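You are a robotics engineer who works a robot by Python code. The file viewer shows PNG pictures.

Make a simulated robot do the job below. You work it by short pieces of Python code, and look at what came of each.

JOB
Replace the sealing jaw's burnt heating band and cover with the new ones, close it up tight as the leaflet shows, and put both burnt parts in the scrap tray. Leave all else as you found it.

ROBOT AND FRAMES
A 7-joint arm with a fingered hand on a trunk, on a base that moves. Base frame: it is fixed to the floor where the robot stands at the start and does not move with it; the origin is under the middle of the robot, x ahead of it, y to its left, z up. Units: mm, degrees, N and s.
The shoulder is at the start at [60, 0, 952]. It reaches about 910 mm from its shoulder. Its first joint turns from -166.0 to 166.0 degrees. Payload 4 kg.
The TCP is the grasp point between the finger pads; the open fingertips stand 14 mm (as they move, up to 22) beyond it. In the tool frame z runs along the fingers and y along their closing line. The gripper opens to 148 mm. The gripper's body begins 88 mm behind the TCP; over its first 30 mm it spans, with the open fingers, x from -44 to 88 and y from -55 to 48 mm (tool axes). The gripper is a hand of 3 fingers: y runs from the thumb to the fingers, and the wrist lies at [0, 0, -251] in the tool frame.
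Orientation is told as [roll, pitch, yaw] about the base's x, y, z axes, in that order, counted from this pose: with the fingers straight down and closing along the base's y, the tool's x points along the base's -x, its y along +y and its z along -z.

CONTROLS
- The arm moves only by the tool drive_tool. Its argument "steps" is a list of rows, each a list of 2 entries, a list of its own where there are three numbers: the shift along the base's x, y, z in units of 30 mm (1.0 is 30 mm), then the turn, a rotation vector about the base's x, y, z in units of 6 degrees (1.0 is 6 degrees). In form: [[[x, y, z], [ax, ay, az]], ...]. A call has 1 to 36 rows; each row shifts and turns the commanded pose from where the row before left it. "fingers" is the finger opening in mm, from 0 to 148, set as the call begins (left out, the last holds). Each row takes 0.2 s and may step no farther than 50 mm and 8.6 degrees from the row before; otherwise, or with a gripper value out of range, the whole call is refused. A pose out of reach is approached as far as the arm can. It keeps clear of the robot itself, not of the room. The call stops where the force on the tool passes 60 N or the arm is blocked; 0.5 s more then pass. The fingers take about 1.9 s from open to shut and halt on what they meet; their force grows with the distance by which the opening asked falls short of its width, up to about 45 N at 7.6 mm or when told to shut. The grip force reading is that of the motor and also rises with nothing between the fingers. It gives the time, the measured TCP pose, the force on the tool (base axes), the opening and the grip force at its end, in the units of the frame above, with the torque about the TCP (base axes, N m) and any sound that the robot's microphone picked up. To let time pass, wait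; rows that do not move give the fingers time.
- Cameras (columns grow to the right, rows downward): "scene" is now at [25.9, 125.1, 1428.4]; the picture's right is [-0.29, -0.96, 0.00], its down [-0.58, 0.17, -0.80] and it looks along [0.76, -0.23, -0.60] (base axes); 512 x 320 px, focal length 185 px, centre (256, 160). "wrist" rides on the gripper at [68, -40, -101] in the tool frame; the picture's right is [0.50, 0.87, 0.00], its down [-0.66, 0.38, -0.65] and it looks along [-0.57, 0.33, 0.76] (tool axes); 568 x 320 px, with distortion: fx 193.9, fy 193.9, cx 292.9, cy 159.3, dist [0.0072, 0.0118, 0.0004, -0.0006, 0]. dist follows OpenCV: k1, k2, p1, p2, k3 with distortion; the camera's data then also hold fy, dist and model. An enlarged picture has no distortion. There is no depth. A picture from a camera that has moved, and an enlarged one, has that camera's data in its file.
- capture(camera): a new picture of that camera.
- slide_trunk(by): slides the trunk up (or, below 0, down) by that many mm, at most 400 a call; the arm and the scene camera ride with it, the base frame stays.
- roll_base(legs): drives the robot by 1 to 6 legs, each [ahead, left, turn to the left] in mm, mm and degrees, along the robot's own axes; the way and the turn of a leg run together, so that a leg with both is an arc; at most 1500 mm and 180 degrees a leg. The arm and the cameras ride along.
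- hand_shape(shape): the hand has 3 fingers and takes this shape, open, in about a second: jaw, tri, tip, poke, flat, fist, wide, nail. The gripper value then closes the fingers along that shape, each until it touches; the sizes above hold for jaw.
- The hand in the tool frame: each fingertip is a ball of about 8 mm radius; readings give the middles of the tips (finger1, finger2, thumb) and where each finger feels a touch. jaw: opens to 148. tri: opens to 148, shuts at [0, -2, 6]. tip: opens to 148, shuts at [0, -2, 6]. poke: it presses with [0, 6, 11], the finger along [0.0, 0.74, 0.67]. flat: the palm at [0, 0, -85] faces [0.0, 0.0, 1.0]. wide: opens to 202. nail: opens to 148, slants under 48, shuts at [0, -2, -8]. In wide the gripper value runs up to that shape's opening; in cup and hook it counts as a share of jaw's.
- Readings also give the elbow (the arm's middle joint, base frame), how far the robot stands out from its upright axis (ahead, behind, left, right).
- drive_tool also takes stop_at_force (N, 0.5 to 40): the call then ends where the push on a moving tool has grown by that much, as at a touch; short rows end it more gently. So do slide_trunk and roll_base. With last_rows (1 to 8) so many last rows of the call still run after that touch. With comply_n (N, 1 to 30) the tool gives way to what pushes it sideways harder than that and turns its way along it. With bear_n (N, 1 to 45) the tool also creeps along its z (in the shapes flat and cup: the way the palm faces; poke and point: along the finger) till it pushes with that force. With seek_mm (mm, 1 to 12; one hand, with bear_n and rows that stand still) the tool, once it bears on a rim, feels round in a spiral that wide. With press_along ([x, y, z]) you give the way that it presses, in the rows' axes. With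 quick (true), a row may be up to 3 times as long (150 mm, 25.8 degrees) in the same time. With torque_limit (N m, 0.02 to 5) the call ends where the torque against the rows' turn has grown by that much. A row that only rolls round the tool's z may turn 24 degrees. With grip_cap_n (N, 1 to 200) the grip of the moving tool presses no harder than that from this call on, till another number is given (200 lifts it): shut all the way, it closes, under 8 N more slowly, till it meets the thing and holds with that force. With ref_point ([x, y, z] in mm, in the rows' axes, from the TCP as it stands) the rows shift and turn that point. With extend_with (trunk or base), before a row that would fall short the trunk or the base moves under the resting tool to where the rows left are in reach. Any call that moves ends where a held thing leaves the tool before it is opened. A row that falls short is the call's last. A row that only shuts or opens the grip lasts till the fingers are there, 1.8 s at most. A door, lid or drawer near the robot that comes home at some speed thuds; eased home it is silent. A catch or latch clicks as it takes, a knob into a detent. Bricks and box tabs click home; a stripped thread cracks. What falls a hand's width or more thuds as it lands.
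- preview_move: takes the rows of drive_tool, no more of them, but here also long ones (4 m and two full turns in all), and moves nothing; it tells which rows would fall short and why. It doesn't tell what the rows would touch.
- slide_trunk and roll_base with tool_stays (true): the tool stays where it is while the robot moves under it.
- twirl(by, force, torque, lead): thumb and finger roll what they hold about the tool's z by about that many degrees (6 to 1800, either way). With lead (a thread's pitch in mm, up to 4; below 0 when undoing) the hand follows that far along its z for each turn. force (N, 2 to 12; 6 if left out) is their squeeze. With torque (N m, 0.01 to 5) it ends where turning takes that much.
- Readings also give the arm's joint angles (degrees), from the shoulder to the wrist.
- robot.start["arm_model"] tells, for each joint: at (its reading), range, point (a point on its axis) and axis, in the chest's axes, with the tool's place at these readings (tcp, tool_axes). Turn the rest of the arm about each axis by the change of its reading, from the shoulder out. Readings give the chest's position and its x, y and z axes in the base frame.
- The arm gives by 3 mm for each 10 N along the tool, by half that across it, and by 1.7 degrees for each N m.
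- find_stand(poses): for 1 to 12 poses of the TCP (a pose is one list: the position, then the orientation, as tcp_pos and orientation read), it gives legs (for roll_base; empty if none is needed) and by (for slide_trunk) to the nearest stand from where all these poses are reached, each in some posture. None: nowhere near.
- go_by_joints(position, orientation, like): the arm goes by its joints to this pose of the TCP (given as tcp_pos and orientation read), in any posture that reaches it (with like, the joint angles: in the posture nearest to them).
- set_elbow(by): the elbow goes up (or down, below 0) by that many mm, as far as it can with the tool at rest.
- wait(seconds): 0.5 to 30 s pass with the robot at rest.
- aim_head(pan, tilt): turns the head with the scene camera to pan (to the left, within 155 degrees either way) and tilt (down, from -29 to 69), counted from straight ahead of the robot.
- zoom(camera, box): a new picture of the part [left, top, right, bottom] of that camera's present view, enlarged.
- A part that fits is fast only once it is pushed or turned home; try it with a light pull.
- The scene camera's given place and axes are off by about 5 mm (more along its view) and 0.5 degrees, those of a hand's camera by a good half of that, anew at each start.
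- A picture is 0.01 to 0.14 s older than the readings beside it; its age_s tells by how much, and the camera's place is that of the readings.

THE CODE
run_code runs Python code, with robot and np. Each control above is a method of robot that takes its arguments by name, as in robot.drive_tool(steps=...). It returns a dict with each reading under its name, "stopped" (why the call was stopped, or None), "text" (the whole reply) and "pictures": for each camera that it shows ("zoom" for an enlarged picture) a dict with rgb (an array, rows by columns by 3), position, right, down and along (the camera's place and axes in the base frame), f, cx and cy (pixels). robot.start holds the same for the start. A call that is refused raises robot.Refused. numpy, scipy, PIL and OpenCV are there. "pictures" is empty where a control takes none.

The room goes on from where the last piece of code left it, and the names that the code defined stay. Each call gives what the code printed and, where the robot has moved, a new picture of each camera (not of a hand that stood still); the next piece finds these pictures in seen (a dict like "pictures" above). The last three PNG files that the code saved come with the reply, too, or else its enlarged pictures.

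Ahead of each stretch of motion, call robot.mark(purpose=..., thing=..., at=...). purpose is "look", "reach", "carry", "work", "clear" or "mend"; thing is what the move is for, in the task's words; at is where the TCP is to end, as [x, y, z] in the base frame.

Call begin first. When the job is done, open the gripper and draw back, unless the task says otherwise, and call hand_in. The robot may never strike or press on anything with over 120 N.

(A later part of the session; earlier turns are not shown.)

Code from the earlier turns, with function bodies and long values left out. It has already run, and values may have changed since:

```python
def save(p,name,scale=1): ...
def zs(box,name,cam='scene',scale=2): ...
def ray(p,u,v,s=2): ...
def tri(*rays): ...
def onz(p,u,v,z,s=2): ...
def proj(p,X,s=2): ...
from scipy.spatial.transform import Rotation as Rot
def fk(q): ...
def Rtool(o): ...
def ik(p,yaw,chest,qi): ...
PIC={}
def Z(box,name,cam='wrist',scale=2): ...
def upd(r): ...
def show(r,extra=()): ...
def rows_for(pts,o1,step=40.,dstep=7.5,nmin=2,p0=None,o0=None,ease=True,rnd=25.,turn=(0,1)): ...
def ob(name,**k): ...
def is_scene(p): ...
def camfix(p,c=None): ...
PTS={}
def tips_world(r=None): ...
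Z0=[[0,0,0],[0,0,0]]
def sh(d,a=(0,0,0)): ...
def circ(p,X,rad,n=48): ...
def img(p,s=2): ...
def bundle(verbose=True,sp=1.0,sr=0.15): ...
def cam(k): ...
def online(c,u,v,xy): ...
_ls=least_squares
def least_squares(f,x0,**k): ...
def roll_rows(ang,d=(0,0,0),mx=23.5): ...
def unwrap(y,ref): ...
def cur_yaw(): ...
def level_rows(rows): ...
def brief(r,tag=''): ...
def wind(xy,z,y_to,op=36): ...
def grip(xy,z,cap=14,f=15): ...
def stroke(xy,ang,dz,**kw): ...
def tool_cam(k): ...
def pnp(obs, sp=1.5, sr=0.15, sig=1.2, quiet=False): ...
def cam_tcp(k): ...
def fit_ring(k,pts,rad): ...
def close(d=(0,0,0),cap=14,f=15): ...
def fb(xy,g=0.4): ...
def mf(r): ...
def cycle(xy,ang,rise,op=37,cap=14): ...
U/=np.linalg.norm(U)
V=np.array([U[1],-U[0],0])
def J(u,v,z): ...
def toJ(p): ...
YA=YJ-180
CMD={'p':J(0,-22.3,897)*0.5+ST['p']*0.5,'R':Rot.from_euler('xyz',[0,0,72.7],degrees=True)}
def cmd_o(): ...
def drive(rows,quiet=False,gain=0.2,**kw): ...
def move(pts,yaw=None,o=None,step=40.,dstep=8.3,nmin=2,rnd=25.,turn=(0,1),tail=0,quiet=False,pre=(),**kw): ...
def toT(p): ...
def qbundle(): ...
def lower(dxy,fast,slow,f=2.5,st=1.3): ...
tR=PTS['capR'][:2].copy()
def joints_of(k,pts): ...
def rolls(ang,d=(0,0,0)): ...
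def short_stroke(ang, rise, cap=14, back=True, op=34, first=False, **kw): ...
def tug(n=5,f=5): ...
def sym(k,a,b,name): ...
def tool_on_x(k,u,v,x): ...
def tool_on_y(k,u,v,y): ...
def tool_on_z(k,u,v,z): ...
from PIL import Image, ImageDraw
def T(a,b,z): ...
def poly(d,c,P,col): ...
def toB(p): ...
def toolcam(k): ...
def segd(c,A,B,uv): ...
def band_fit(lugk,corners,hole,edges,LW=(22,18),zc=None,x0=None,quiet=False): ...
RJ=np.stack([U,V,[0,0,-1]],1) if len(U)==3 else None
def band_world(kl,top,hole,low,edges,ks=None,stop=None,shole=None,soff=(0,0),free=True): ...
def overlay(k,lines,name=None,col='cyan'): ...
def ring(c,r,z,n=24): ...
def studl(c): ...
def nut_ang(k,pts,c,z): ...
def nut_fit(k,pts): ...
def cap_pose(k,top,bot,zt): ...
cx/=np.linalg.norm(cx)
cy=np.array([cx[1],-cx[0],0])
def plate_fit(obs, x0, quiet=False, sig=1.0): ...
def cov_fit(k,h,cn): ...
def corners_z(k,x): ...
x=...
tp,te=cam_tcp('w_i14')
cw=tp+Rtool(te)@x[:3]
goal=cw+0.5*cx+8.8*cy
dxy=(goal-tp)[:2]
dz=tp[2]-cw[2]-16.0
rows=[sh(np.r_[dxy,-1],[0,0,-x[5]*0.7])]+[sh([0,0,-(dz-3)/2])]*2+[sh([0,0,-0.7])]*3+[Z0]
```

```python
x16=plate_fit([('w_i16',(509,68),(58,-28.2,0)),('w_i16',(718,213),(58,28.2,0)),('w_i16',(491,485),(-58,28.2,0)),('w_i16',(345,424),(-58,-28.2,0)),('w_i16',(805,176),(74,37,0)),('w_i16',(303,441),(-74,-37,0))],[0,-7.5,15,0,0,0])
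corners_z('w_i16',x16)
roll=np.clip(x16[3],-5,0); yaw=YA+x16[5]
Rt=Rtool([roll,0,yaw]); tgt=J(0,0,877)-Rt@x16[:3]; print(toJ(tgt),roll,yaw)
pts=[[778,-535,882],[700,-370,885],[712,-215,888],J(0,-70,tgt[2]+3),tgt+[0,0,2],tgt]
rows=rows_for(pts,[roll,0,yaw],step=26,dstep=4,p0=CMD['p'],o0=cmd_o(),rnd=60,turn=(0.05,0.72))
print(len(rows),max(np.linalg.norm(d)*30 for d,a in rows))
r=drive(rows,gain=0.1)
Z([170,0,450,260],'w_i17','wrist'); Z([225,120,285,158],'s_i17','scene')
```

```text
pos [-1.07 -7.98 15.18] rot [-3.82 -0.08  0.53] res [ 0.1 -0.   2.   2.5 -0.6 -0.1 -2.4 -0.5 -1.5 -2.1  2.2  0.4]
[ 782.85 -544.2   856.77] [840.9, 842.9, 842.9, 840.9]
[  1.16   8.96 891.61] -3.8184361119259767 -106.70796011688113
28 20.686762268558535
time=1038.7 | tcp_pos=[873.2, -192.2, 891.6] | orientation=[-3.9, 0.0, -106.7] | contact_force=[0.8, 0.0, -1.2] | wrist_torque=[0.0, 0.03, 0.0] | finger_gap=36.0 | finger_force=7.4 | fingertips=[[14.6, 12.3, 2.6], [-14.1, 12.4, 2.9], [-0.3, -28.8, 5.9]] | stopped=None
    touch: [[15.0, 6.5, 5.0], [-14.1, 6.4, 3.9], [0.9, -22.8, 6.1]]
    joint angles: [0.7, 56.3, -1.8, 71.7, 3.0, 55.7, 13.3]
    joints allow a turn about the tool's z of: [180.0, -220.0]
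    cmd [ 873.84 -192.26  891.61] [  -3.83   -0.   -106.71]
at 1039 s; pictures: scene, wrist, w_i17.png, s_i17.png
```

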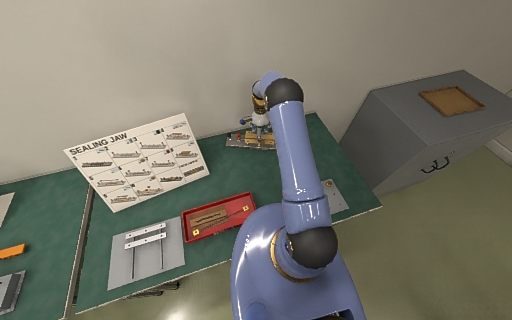

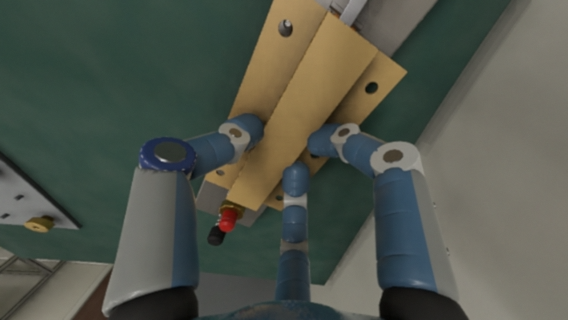

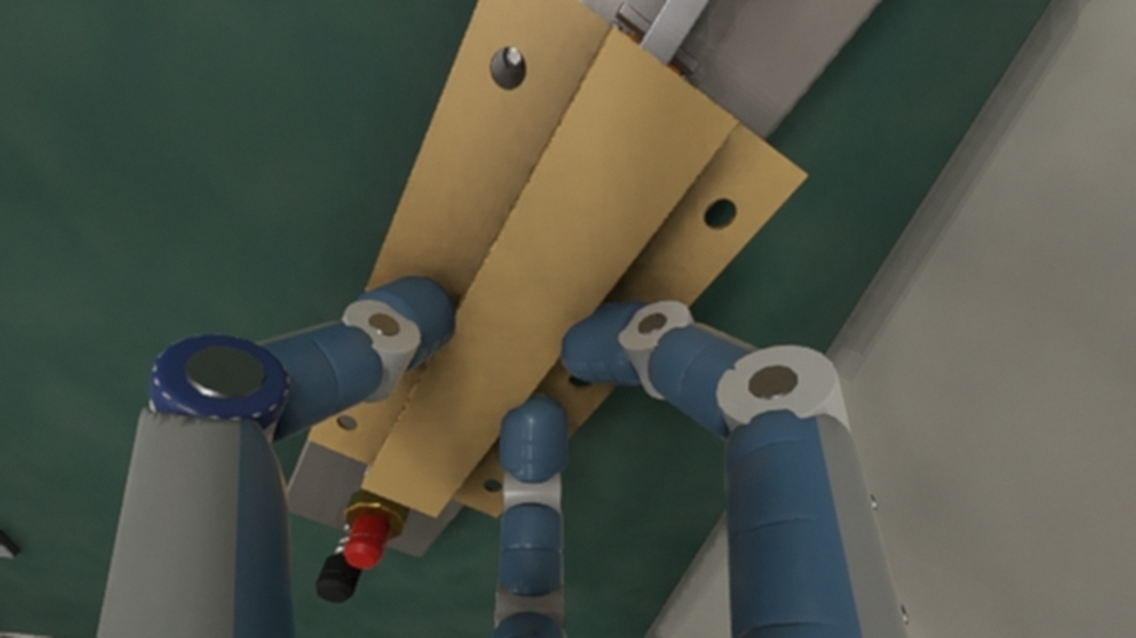

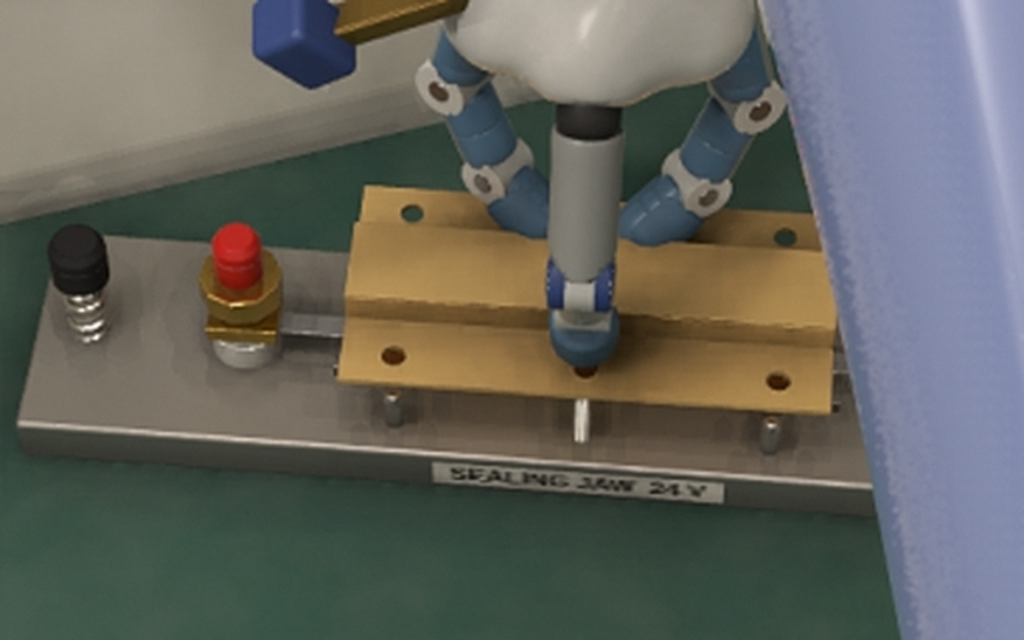

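```python
Z([260,10,430,110],'w_i17a','wrist'); Z([185,160,300,250],'w_i17b','wrist'); Z([242,130,278,152],'s_i17b','scene')
```

```text
at 1039 s; pictures: w_i17a.png, w_i17b.png, s_i17b.png
```

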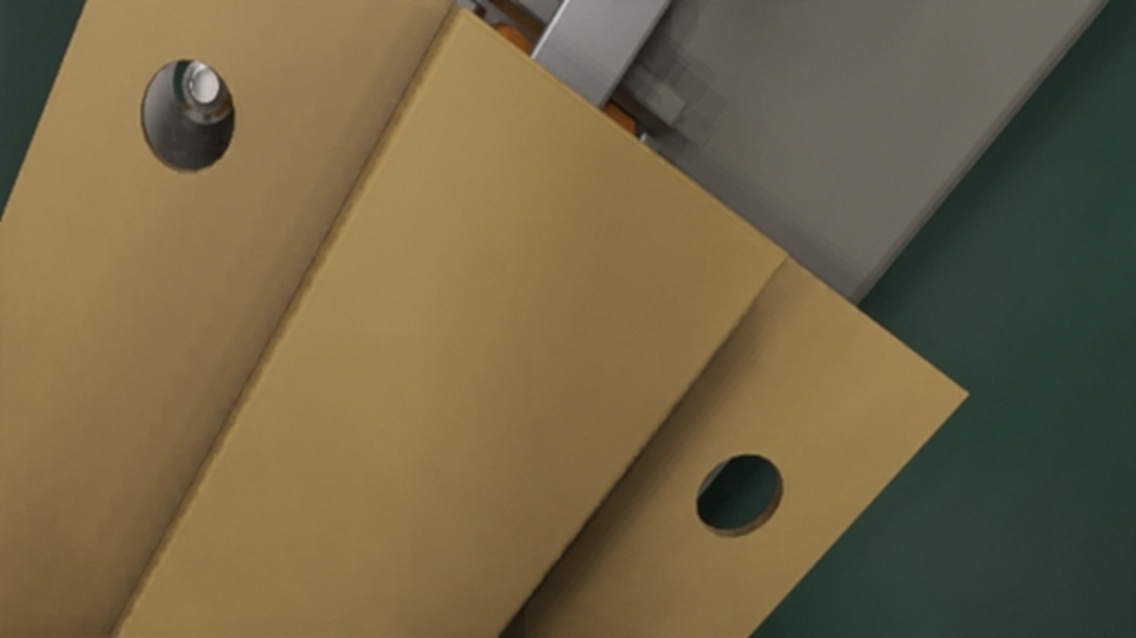

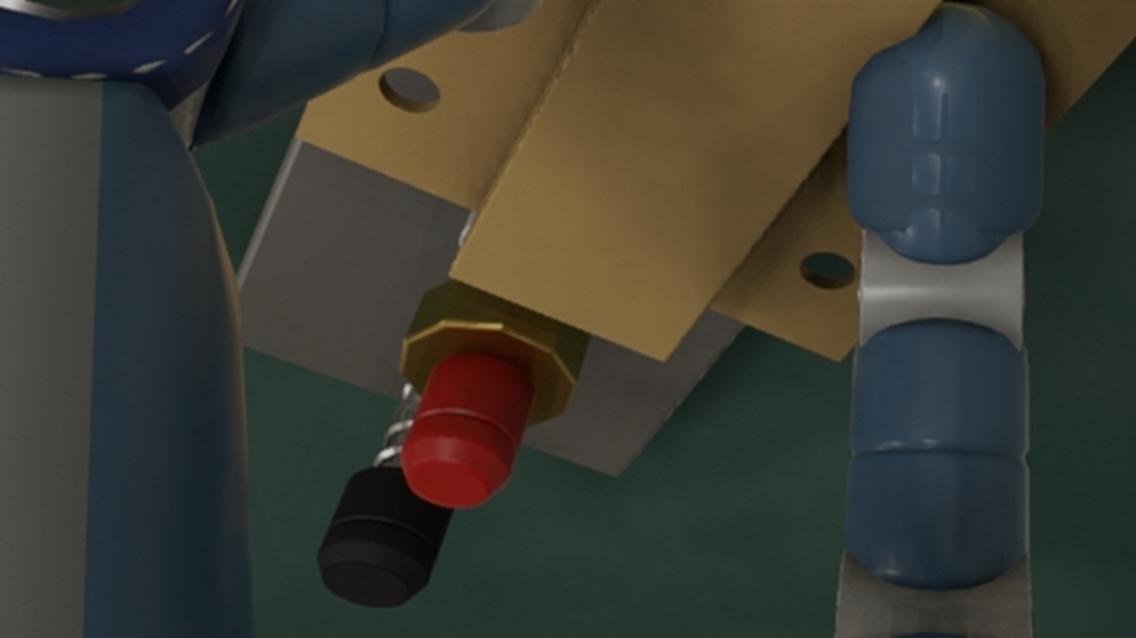

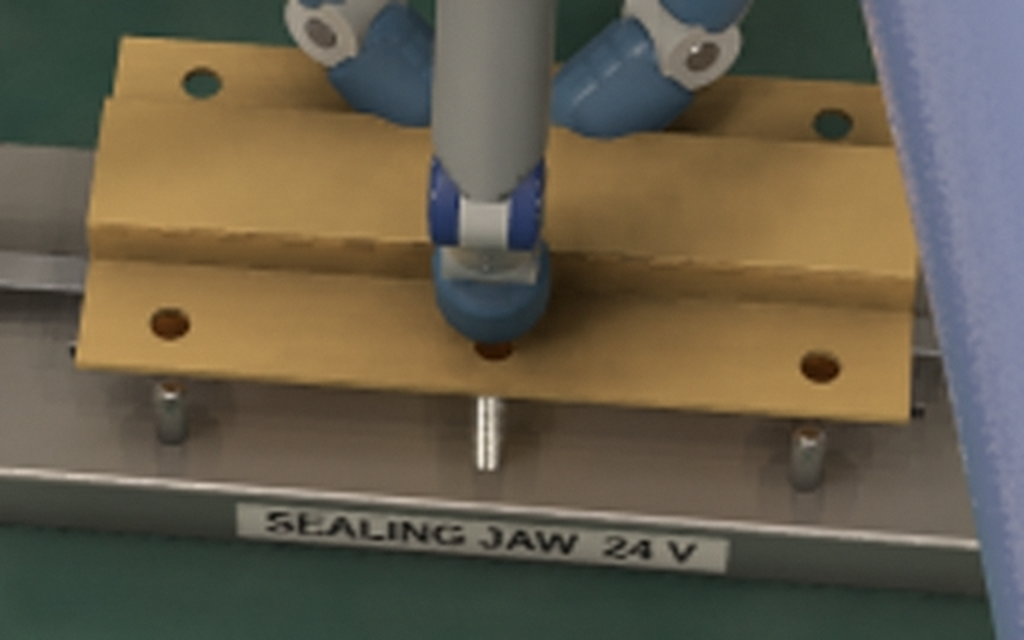

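```python
pnp([('w_i17a',(204,84),'pinFL'),('w_i17b',(618,477),'baseBR'),('w_i17b',(452,484),np.r_[tR,893.2]),('w_i17',(287,512),'baseFR')],sig=2)
print(toJ(cam_tcp('w_i17')[0]),cam_tcp('w_i17')[1],toJ(CMD['p']))
so=np.mean([np.array([170.5,388])-proj(cam('s_i17b'),PTS['pinFL']),np.array([809.5,434])-proj(cam('s_i17b'),PTS['pinFR'])],0); print(so)
def world_fit(obs,z0,soff=(0,0),hs=((58,-28.2),(58,28.2),(0,-28.2),(0,28.2),(-58,-28.2),(-58,28.2))):
    def f(x):
        R=RJ@Rot.from_rotvec(np.radians(x[3:6])).as_matrix(); o=J(*x[:3])
        return np.concatenate([(proj(cam(k),o+R@np.array(P,float))+(np.array(soff) if k.startswith('s') else 0)-np.array(uv)-0.5)/2 for k,uv,P in obs])
    s=_ls(f,np.array([0,0,z0,0,0,0.])); x=s.x; R=RJ@Rot.from_rotvec(np.radians(x[3:6])).as_matrix(); o=J(*x[:3])
    print('centre',x[:3],'rot',x[3:],'res',s.fun.round(1))
    for h in hs: print('  hole',h,toJ(o+R@np.r_[h,0]).round(2))
    return x
ow=[('w_i17a',(188,115),(58,-28.2,0)),('w_i17a',(739,495),(58,28.2,0)),('w_i17b',(409,89),(-58,-28.2,0)),('w_i17b',(828,270),(-58,28.2,0))]
os_=[('s_i17b',(169,323),(58,-28.2,0)),('s_i17b',(201,83),(58,28.2,0)),('s_i17b',(820,366),(-58,-28.2,0)),('s_i17b',(832,123),(-58,28.2,0))]
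x=world_fit(ow,877); x=world_fit(ow+os_,877,so)
```

```text
pose fix [-0.45 -0.2  -0.38] [-0.03  0.02 -0.14] res [ 0.16  0.42  1.03  1.47  0.62 -0.67 -6.52 -3.93]
[  0.6    9.23 891.7 ] [  -3.8    -0.   -106.82] [  1.14   8.89 891.61]
[ 0.01 -2.73]
centre [ -0.59   0.57 876.15] rot [-1.46 -0.24 -0.43] res [-0.   0.1  0.  -0.1 -0.4 -0.3  0.4  0.1]
  hole (58, -28.2) [ 57.2  -28.05 875.18]
  hole (58, 28.2) [ 57.62  28.33 876.62]
  hole (0, -28.2) [ -0.8  -27.62 875.43]
  hole (0, 28.2) [ -0.38  28.76 876.87]
  hole (-58, -28.2) [-58.8  -27.19 875.68]
  hole (-58, 28.2) [-58.37  29.19 877.12]
centre [ -0.45   0.58 876.57] rot [-1.17 -0.05 -0.47] res [-0.3 -0.2  1.2  0.  -0.6  0.6  0.9  0.1  0.4  0.6  0.9  0.3 -0.1  0.9  0.4  0.6]
  hole (58, -28.2) [ 57.31 -28.09 875.94]
  hole (58, 28.2) [ 57.78  28.3  877.09]
  hole (0, -28.2) [ -0.68 -27.61 876.  ]
  hole (0, 28.2) [ -0.22  28.78 877.14]
  hole (-58, -28.2) [-58.68 -27.13 876.05]
  hole (-58, 28.2) [-58.22  29.25 877.2 ]
at 1039 s; pictures: none, as the robot has not moved
```

```python
d=0.65*U-0.55*V; rot=U*1.2+np.array([0,0,-0.47])
rows=[sh(np.r_[d[:2]/2,-2.5],rot/2)]*2+[sh([0,0,-1.5])]*2+[sh([0,0,-1.0])]*5+[Z0]
r=drive(rows,stop_at_force=2.5)
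Z([260,10,430,110],'w_i18a','wrist'); Z([170,0,450,260],'w_i18','wrist'); Z([242,130,278,152],'s_i18b','scene')
```

```text
time=1040.8 | tcp_pos=[873.3, -192.5, 880.0] | orientation=[-4.7, -0.2, -107.2] | contact_force=[0.4, 0.1, -0.3] | wrist_torque=[-0.01, -0.02, 0.0] | finger_gap=36.0 | finger_force=6.8 | fingertips=[[14.6, 12.3, 2.6], [-14.1, 12.4, 2.9], [-0.3, -28.8, 5.9]] | stopped=None
    touch: [[14.7, 5.5, 4.1], [-14.4, 7.0, 4.5], [0.2, -22.9, 5.9]]
    joint angles: [0.8, 58.3, -1.8, 70.1, 3.2, 56.3, 13.7]
    joints allow a turn about the tool's z of: [180.0, -210.0]
    cmd [ 873.46 -191.68  878.89] [  -4.96   -0.04 -107.18]
at 1041 s; pictures: scene, wrist, w_i18a.png, w_i18.png, s_i18b.png
```

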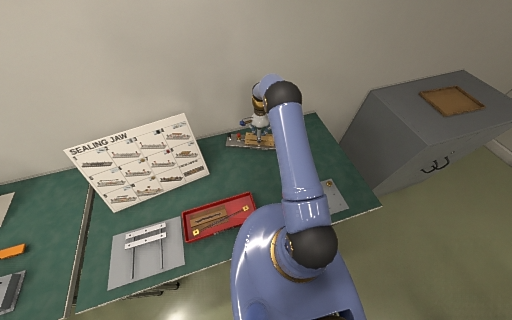

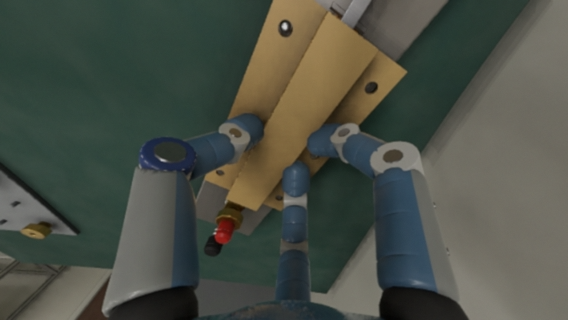

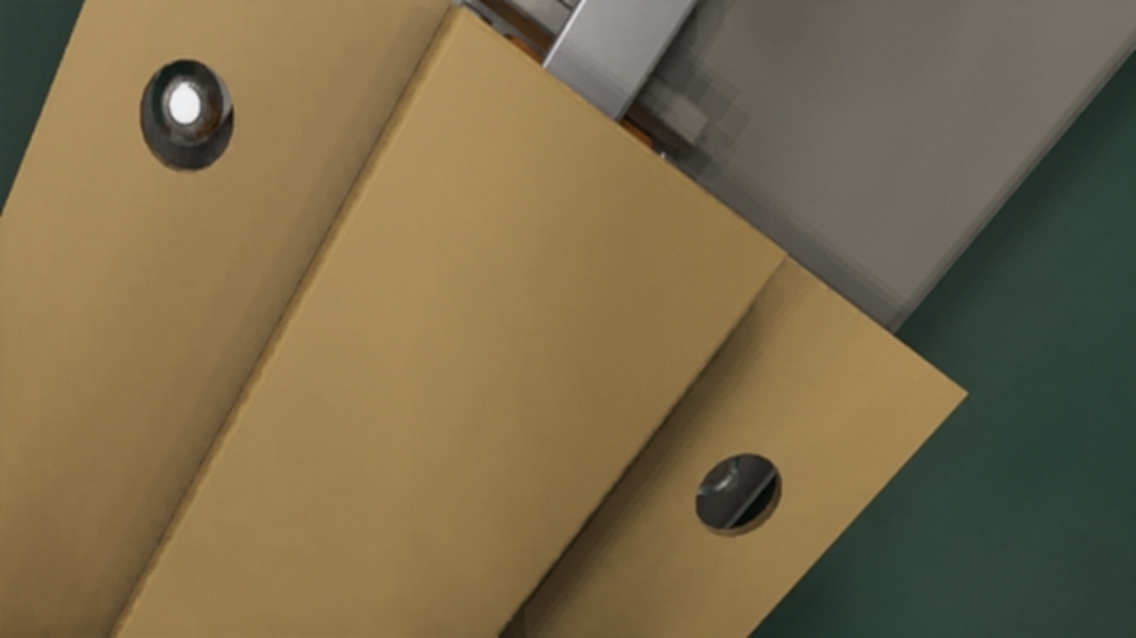

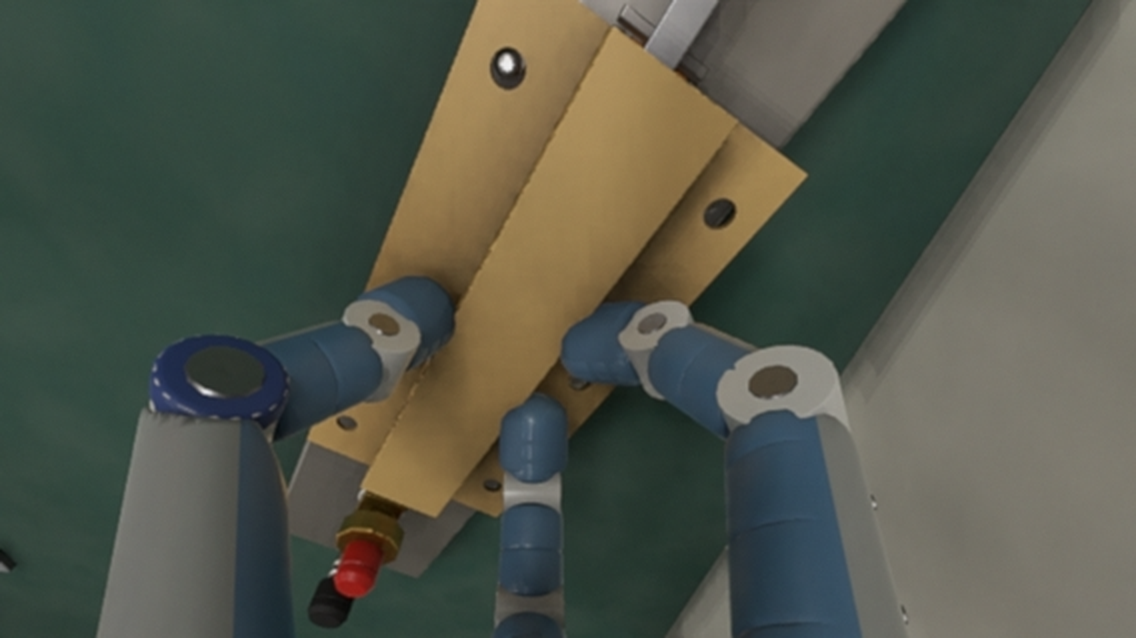

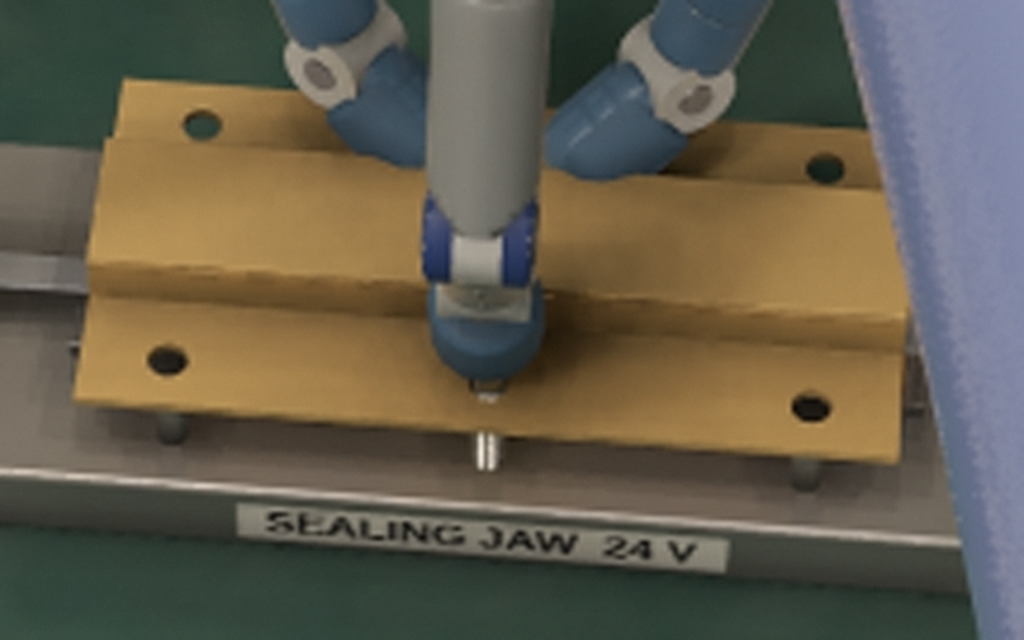

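```python
robot.mark(purpose='clear',thing='new cover',at=J(0,5,905).round(1).tolist())
r=drive([sh([0,0,-0.6]),Z0,Z0,Z0,Z0,sh([0,0,2]),sh([0,0,6],-U*1.5),sh([0,0,10],-U*2),sh([0,0,8],-U*1.5)],fingers=48,gain=0.2)
Z([170,0,450,260],'w_i19','wrist'); Z([242,130,278,152],'s_i19b','scene')
```

```text
time=1043.9 | tcp_pos=[873.5, -191.5, 905.4] | orientation=[0.2, 0.1, -107.3] | contact_force=[-0.4, -0.3, -0.5] | wrist_torque=[0.02, -0.01, -0.02] | finger_gap=48.7 | finger_force=0.2 | fingertips=[[27.3, 16.6, 4.8], [-27.2, 15.9, 5.1], [0.5, -31.7, 5.8]] | stopped=None
    joint angles: [-0.2, 51.9, -2.6, 77.9, 2.6, 50.0, 14.3]
    joints allow a turn about the tool's z of: [190.0, -220.0]
    cmd [ 873.47 -191.65  904.51] [   0.07   -0.01 -107.21]
at 1044 s; pictures: scene, wrist, w_i19.png, s_i19b.png
```

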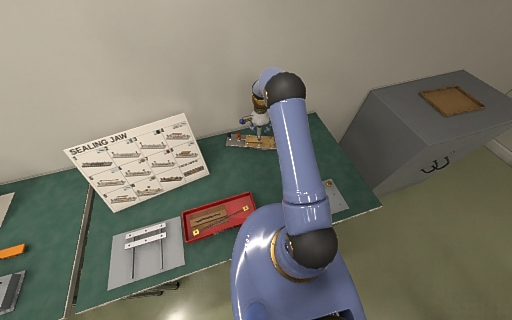

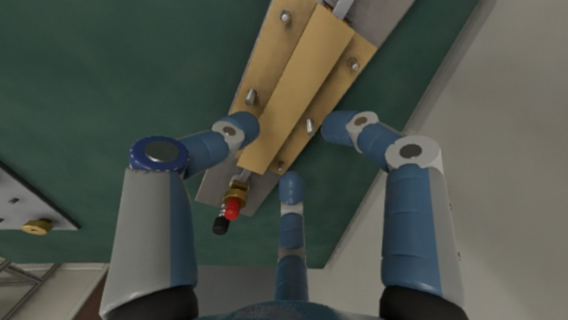

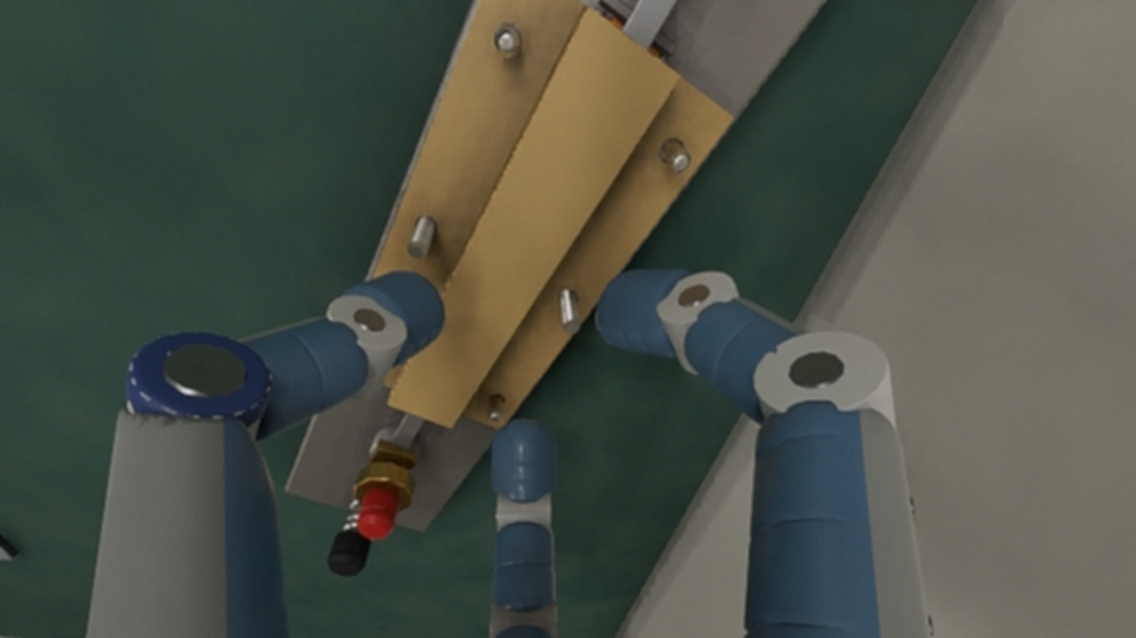

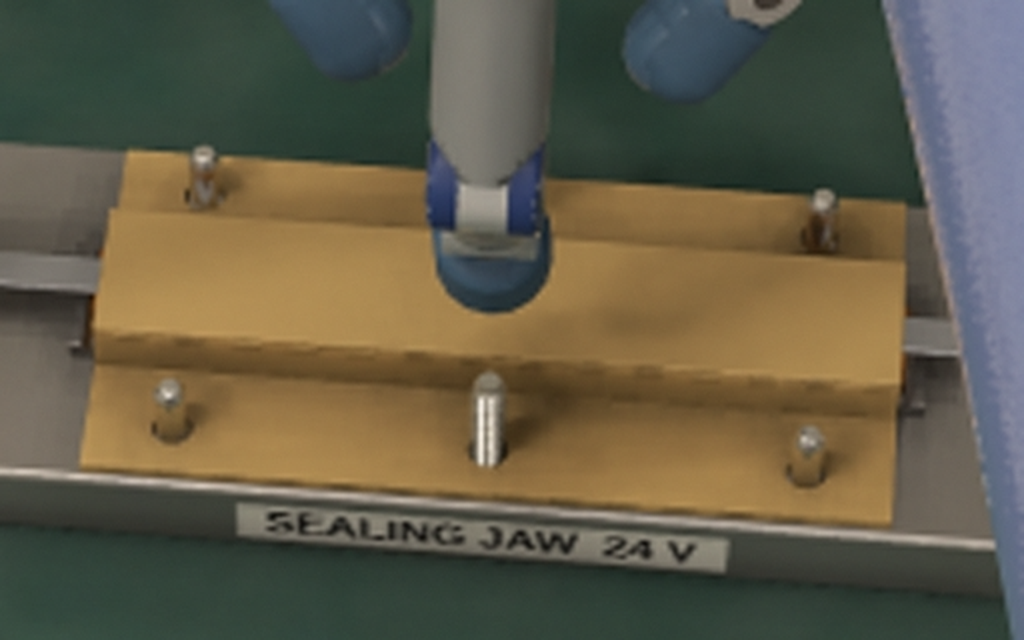

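```python
Z([115,215,175,260],'s_j0','scene'); cs=cam('s_c7r')
def bar_from(cs,uvs,z=852):
    H=np.array([onz(cs,u,v,z) for u,v in uvs]); c=H.mean(0); a=H[0]-H[-1]; print(np.linalg.norm(a)); a/=np.linalg.norm(a)
    return c,a,np.array([a[1],-a[0],0]),np.degrees(np.arctan2(a[1],a[0]))-180
bB=bar_from(cs,[(381,287),(498,252),(611,218)]); bF=bar_from(cs,[(386,216),(500,181),(609,147)]); print(bB,bF)
tgt=bB[0]-45*bB[2]; tgt[2]=890
robot.mark(purpose='reach',thing='back clamp bar',at=[round(tgt[0],1),round(tgt[1],1),848.5])
r=move([[850,-180,925],[610,-15,925],[tgt[0]+10,tgt[1]-25,905],tgt],yaw=bB[3],fingers=120,rnd=70,step=44)
r=upd(robot.hand_shape(shape='wide'))
r=drive([sh([0,0,-d]) for d in (4,7,7,4,2)],fingers=184)
Z([230,0,560,280],'w_j1','wrist')
```

```text
116.11721103435046
115.80383583084001
(array([477.43, 337.53, 852.  ]), array([-0.09,  1.  ,  0.  ]), array([1.  , 0.09, 0.  ]), np.float64(-84.73497256487329)) (array([515.15, 340.89, 852.  ]), array([-0.11,  0.99,  0.  ]), array([0.99, 0.11, 0.  ]), np.float64(-83.65119116836318))
time=1048.2 | tcp_pos=[432.9, 334.7, 890.1] | orientation=[0.0, -0.1, -84.9] | contact_force=[0.0, 0.1, -0.5] | wrist_torque=[-0.03, 0.0, 0.02] | finger_gap=118.4 | finger_force=0.1 | fingertips=[[59.5, 34.0, 5.8], [-58.3, 34.1, 6.3], [0.0, -67.9, 7.1]] | stopped=None
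    joint angles: [-75.2, 49.0, 2.2, 87.2, -2.5, 43.9, 73.5]
    joints allow a turn about the tool's z of: [130.0, -280.0]
    cmd [432.67 333.59 890.01] [ -0.    -0.01 -84.76]
time=1050.5 | tcp_pos=[432.2, 333.8, 865.9] | orientation=[0.1, 0.1, -84.8] | contact_force=[-0.4, -0.3, -0.6] | wrist_torque=[0.0, -0.01, 0.0] | finger_gap=183.1 | finger_force=0.0 | fingertips=[[87.1, 50.5, -6.6], [-85.5, 49.3, -5.7], [0.5, -99.3, -5.0]] | stopped=None
    joint angles: [-75.3, 51.7, 2.1, 87.2, -2.6, 41.1, 73.5]
    joints allow a turn about the tool's z of: [130.0, -280.0]
    cmd [432.57 333.64 865.99] [  0.02   0.01 -84.77]
at 1050 s; pictures: scene, wrist, s_j0.png, w_j1.png
```

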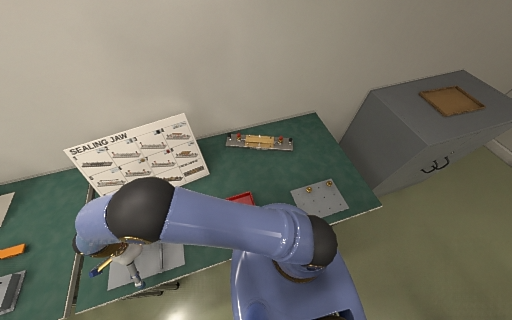

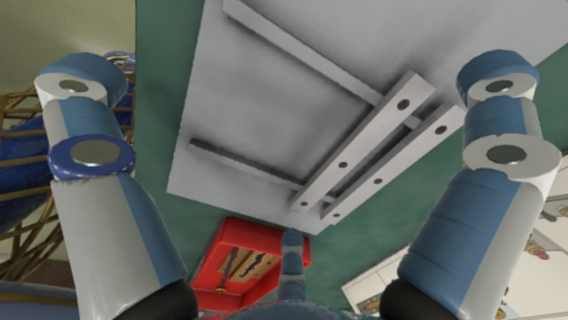

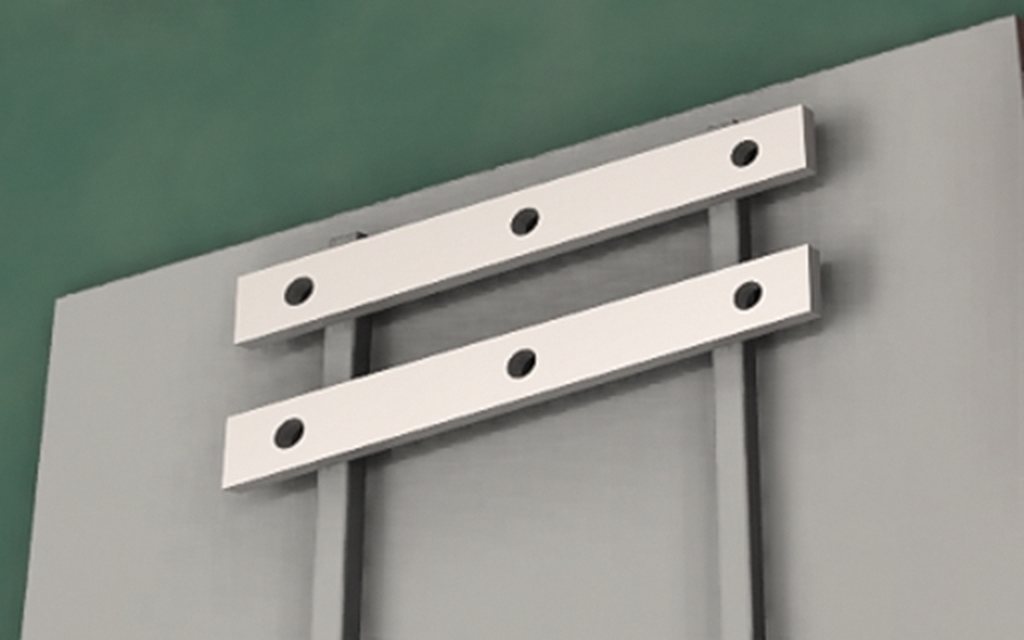

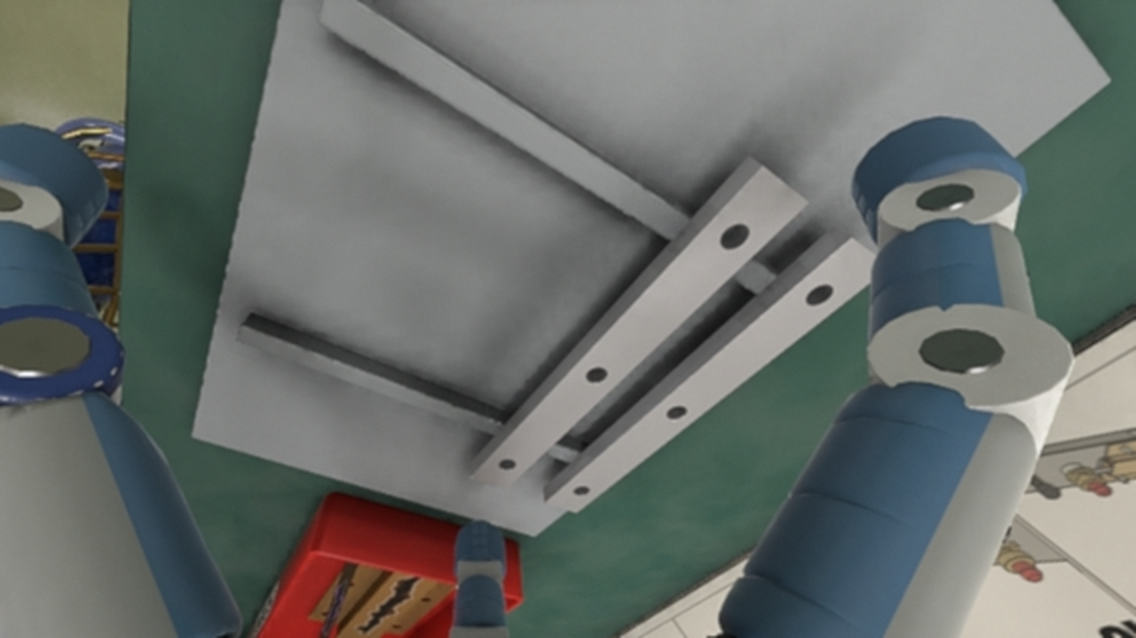

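```python
def bar_fit(k,h,cn,z0=10,extra=()):
    M=[(58,0,0),(0,0,0),(-58,0,0)]; N=[(74,-9,0),(74,9,0),(-74,9,0),(-74,-9,0)]
    return plate_fit([(k,uv,P) for uv,P in zip(list(h)+list(cn),M+N) if uv is not None]+list(extra),[0,44,z0,0,0,0])
xb=bar_fit('w_j1',[(734,236),(596,374),(507,464)],[(762,166),(809,203),(509,487),(469,479)],14)
tp,te=cam_tcp('w_j1'); print(tp,tp+Rtool(te)@xb[:3])
W=Image.new('RGB',(3*512,2*320))
for i,k in enumerate(['w27_a','w28_a','w31_a','w32_a','w33_a','w34_a']):
    im=Image.fromarray(PIC[k]['rgb']).resize((512,320)); ImageDraw.Draw(im).text((5,5),k,fill='yellow'); W.paste(im,((i%3)*512,(i//3)*320))
W.save('tile.png'); Image.fromarray(PIC['w34_a']['rgb']).resize((1136,638)).save('old34.png')
```

```text
pos [ 0.6  46.24 15.27] rot [ 1.7   0.16 -0.39] res [-0.2  1.   0.3  0.9  0.9 -0.2  0.4  0.2 -0.4 -1.5 -2.8  1.1  1.7 -1.4]
[432.27 332.89 866.48] [478.26 337.71 851.2 ]
at 1050 s; pictures: tile.png, old34.png
```

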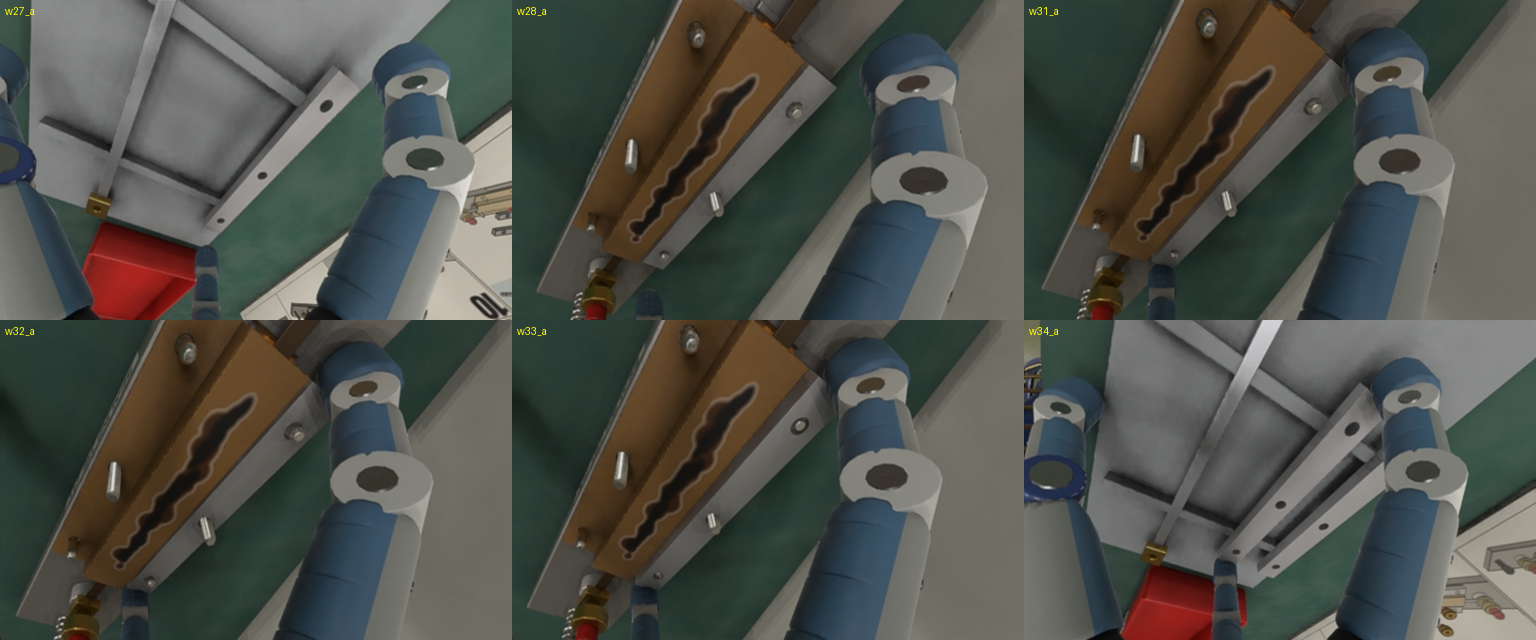

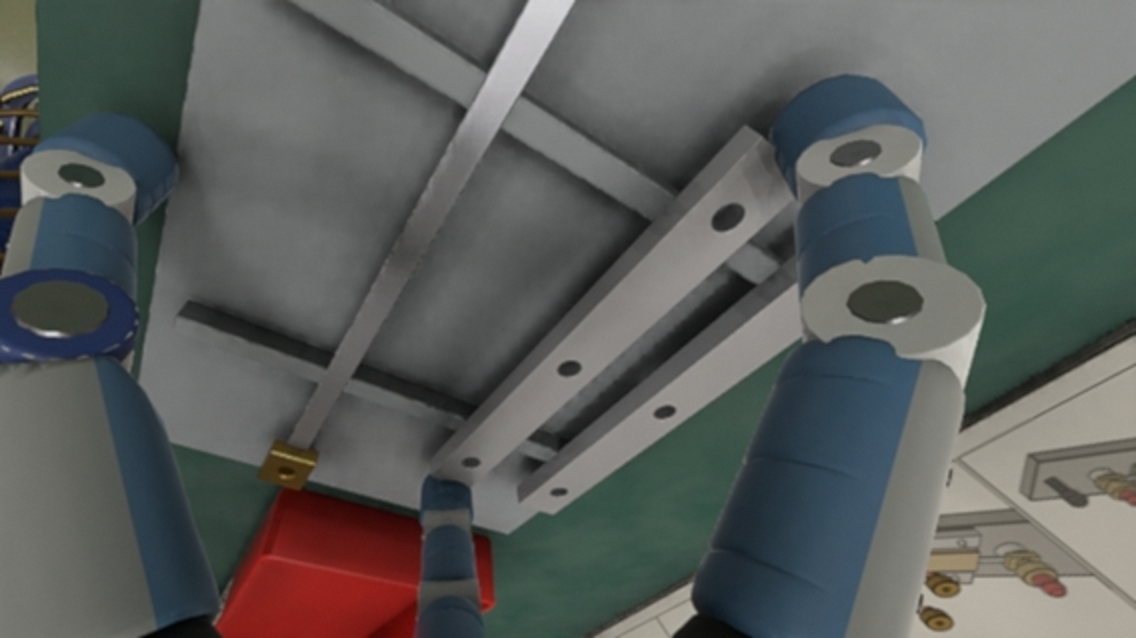

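```python
xo=bar_fit('w34_a',[(727,217),(569,368),(471,462)],[(758,139),None,None,(429,471)],2)
d=(xb[0])*bB[1]+(xb[1]-44.5)*bB[2]; print(d)
r=lower(d[:2],12.5,4.5,f=3)
r=drive([Z0]*5,fingers=156,grip_cap_n=7)
Z([230,0,560,280],'w_j2','wrist')
```

```text
pos [-0.56 41.07  2.29] rot [-10.29  -0.99   1.16] res [-0.3  1.8  0.8 -0.8 -0.8 -0.6 -0.1 -1.1  0.4  0.7]
[1.68 0.76 0.  ]
time=1052.2 | tcp_pos=[435.4, 335.2, 849.4] | orientation=[0.0, 0.1, -84.8] | contact_force=[0.8, 0.3, -0.5] | wrist_torque=[-0.03, -0.01, 0.0] | finger_gap=183.6 | finger_force=0.1 | fingertips=[[85.9, 50.3, -6.6], [-86.1, 49.8, -5.8], [-0.6, -100.9, -6.2]] | stopped=None
    joint angles: [-75.2, 54.0, 2.0, 86.1, -2.6, 39.8, 73.4]
    joints allow a turn about the tool's z of: [130.0, -280.0]
    cmd [434.48 334.56 849.07] [  0.02   0.03 -84.77]
time=1058.2 | tcp_pos=[435.4, 335.2, 849.9] | orientation=[0.2, 0.1, -84.8] | contact_force=[0.1, 0.4, 1.2] | wrist_torque=[0.03, -0.02, 0.0] | finger_gap=171.8 | finger_force=6.6 | fingertips=[[80.4, 44.1, 0.2], [-79.7, 44.7, -1.0], [0.4, -87.9, 0.6]] | stopped=None
    mean force: [0.26, 0.06, 1.17]
    touch: [[74.0, 43.9, -3.3], [-74.2, 44.0, -3.4], -]
    joint angles: [-75.3, 53.9, 2.0, 86.2, -2.7, 39.8, 73.5]
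    joints allow a turn about the tool's z of: [130.0, -280.0]
    cmd [434.66 334.69 849.24] [  0.05   0.04 -84.78]
at 1058 s; pictures: scene, wrist, w_j2.png
```

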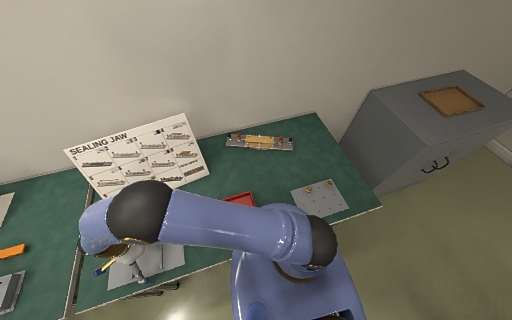

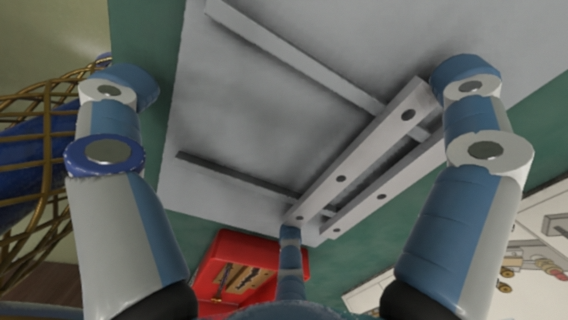

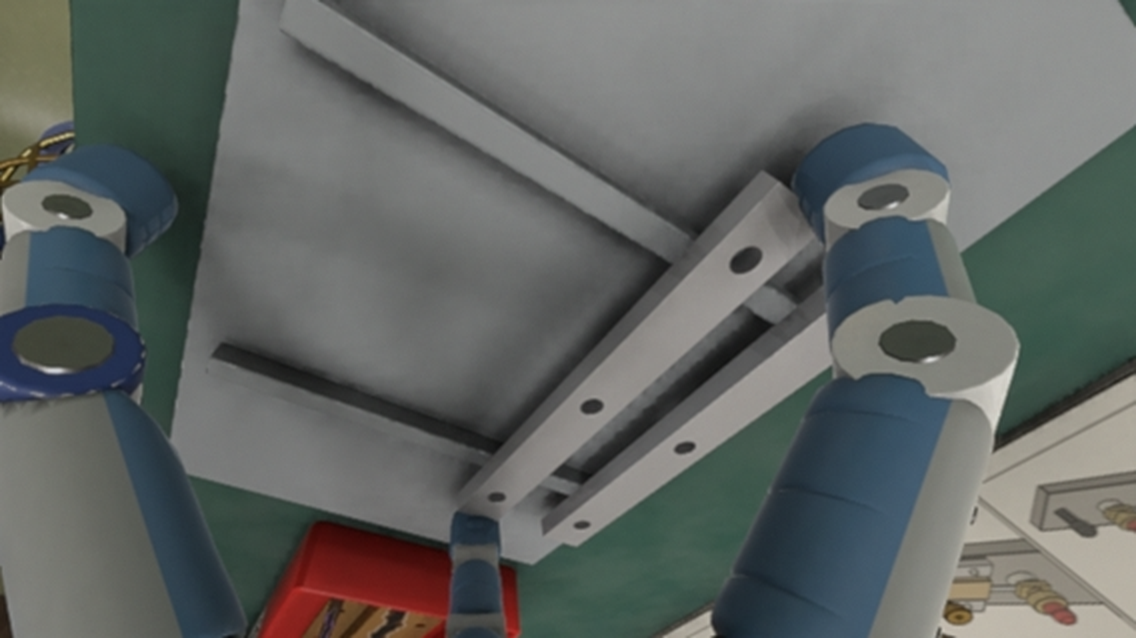

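```python
robot.mark(purpose='carry',thing='back clamp bar',at=J(0,-16,853).round(1).tolist())
r=drive([sh([0,0,d]) for d in (2,4,6,7,5,2)],gain=0.2)
Z([230,0,560,280],'w_j3','wrist')
```

```text
time=1060.1 | tcp_pos=[434.5, 333.8, 875.6] | orientation=[0.0, 0.1, -84.8] | contact_force=[-0.2, -0.2, -0.3] | wrist_torque=[-0.04, 0.02, 0.01] | finger_gap=171.5 | finger_force=7.0 | fingertips=[[80.2, 42.8, 0.0], [-80.3, 44.1, 0.1], [0.4, -87.9, 0.6]] | stopped=None
    touch: [[74.1, 42.9, -2.4], [-74.3, 44.6, -1.8], -]
    joint angles: [-75.1, 50.8, 2.1, 86.9, -2.5, 42.2, 73.2]
    joints allow a turn about the tool's z of: [130.0, -280.0]
    cmd [434.63 334.51 875.31] [  0.04   0.05 -84.78]
at 1060 s; pictures: scene, wrist, w_j3.png
```

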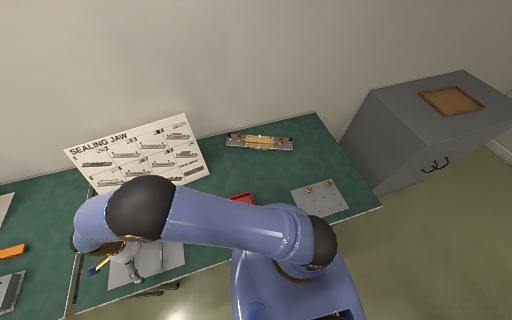

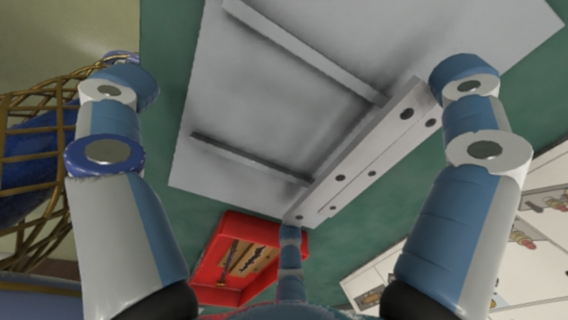

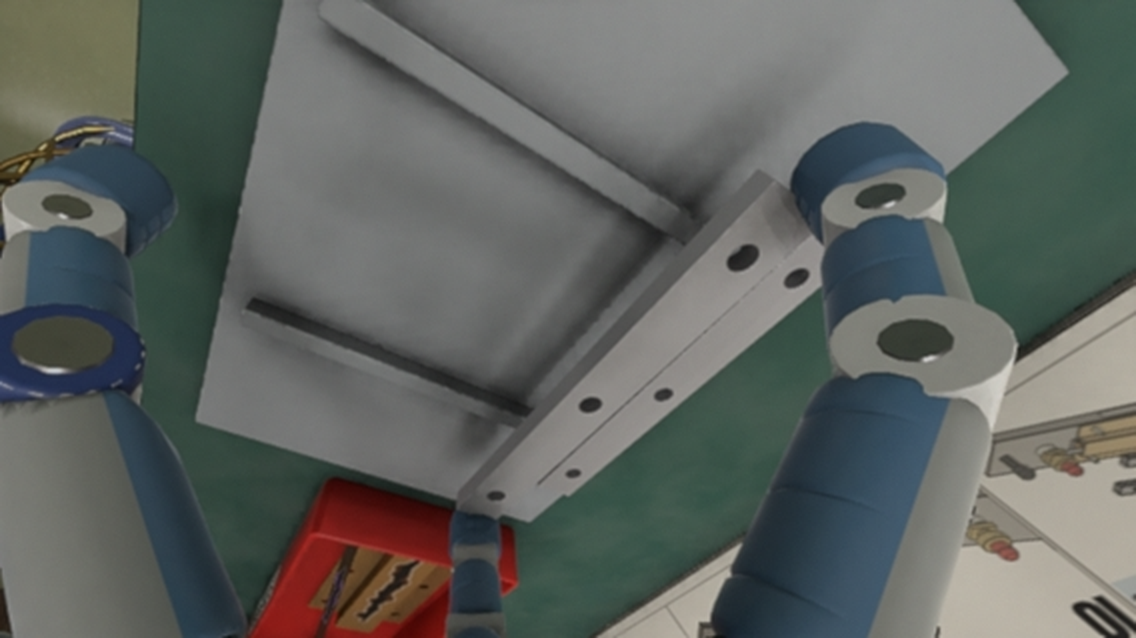

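```python
x3=bar_fit('w_j3',[(742,257),(590,404),(496,495)],[(776,181),None,None,(457,505)],-2)
yaw=YA+x3[5]; tgt=J(0.2,27.85,882)-Rtool([0,0,yaw])@x3[:3]; print(toJ(tgt))
pts=[[445,300,895],[625,-25,900],J(0,-110,912),np.r_[tgt[:2],910],tgt]
rows=rows_for(pts,[0,0,yaw],step=34,dstep=3,p0=CMD['p'],o0=cmd_o(),rnd=50,turn=(0.05,0.8))
print(len(rows),max(np.linalg.norm(d)*30 for d,a in rows))
r=drive(rows,gain=0.1)
Z([190,0,500,280],'w_j4','wrist'); Z([242,130,278,152],'s_j4','scene')
```

```text
pos [-0.4  40.81 -0.07] rot [-1.48  0.11 -0.21] res [ 0.6  1.4  0.3 -0.3  0.1 -1.5 -0.6 -0.9 -0.4  1.2]
[  0.75 -12.95 881.93]
24 33.54725593146251
time=1067.5 | tcp_pos=[852.5, -186.6, 880.8] | orientation=[0.0, 0.1, -107.3] | contact_force=[-0.6, -0.4, 0.3] | wrist_torque=[0.04, 0.01, -0.02] | finger_gap=171.4 | finger_force=7.4 | fingertips=[[80.2, 42.8, 0.0], [-80.3, 44.1, 0.1], [0.4, -87.9, 0.6]] | stopped=None
    touch: [[73.3, 42.1, -1.0], [-73.4, 43.8, -1.7], -]
    joint angles: [0.4, 51.6, -0.8, 83.8, 1.1, 44.5, 15.9]
    joints allow a turn about the tool's z of: [190.0, -230.0]
    cmd [ 852.82 -186.2   881.82] [  -0.      0.01 -107.43]
at 1068 s; pictures: scene, wrist, w_j4.png, s_j4.png
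```

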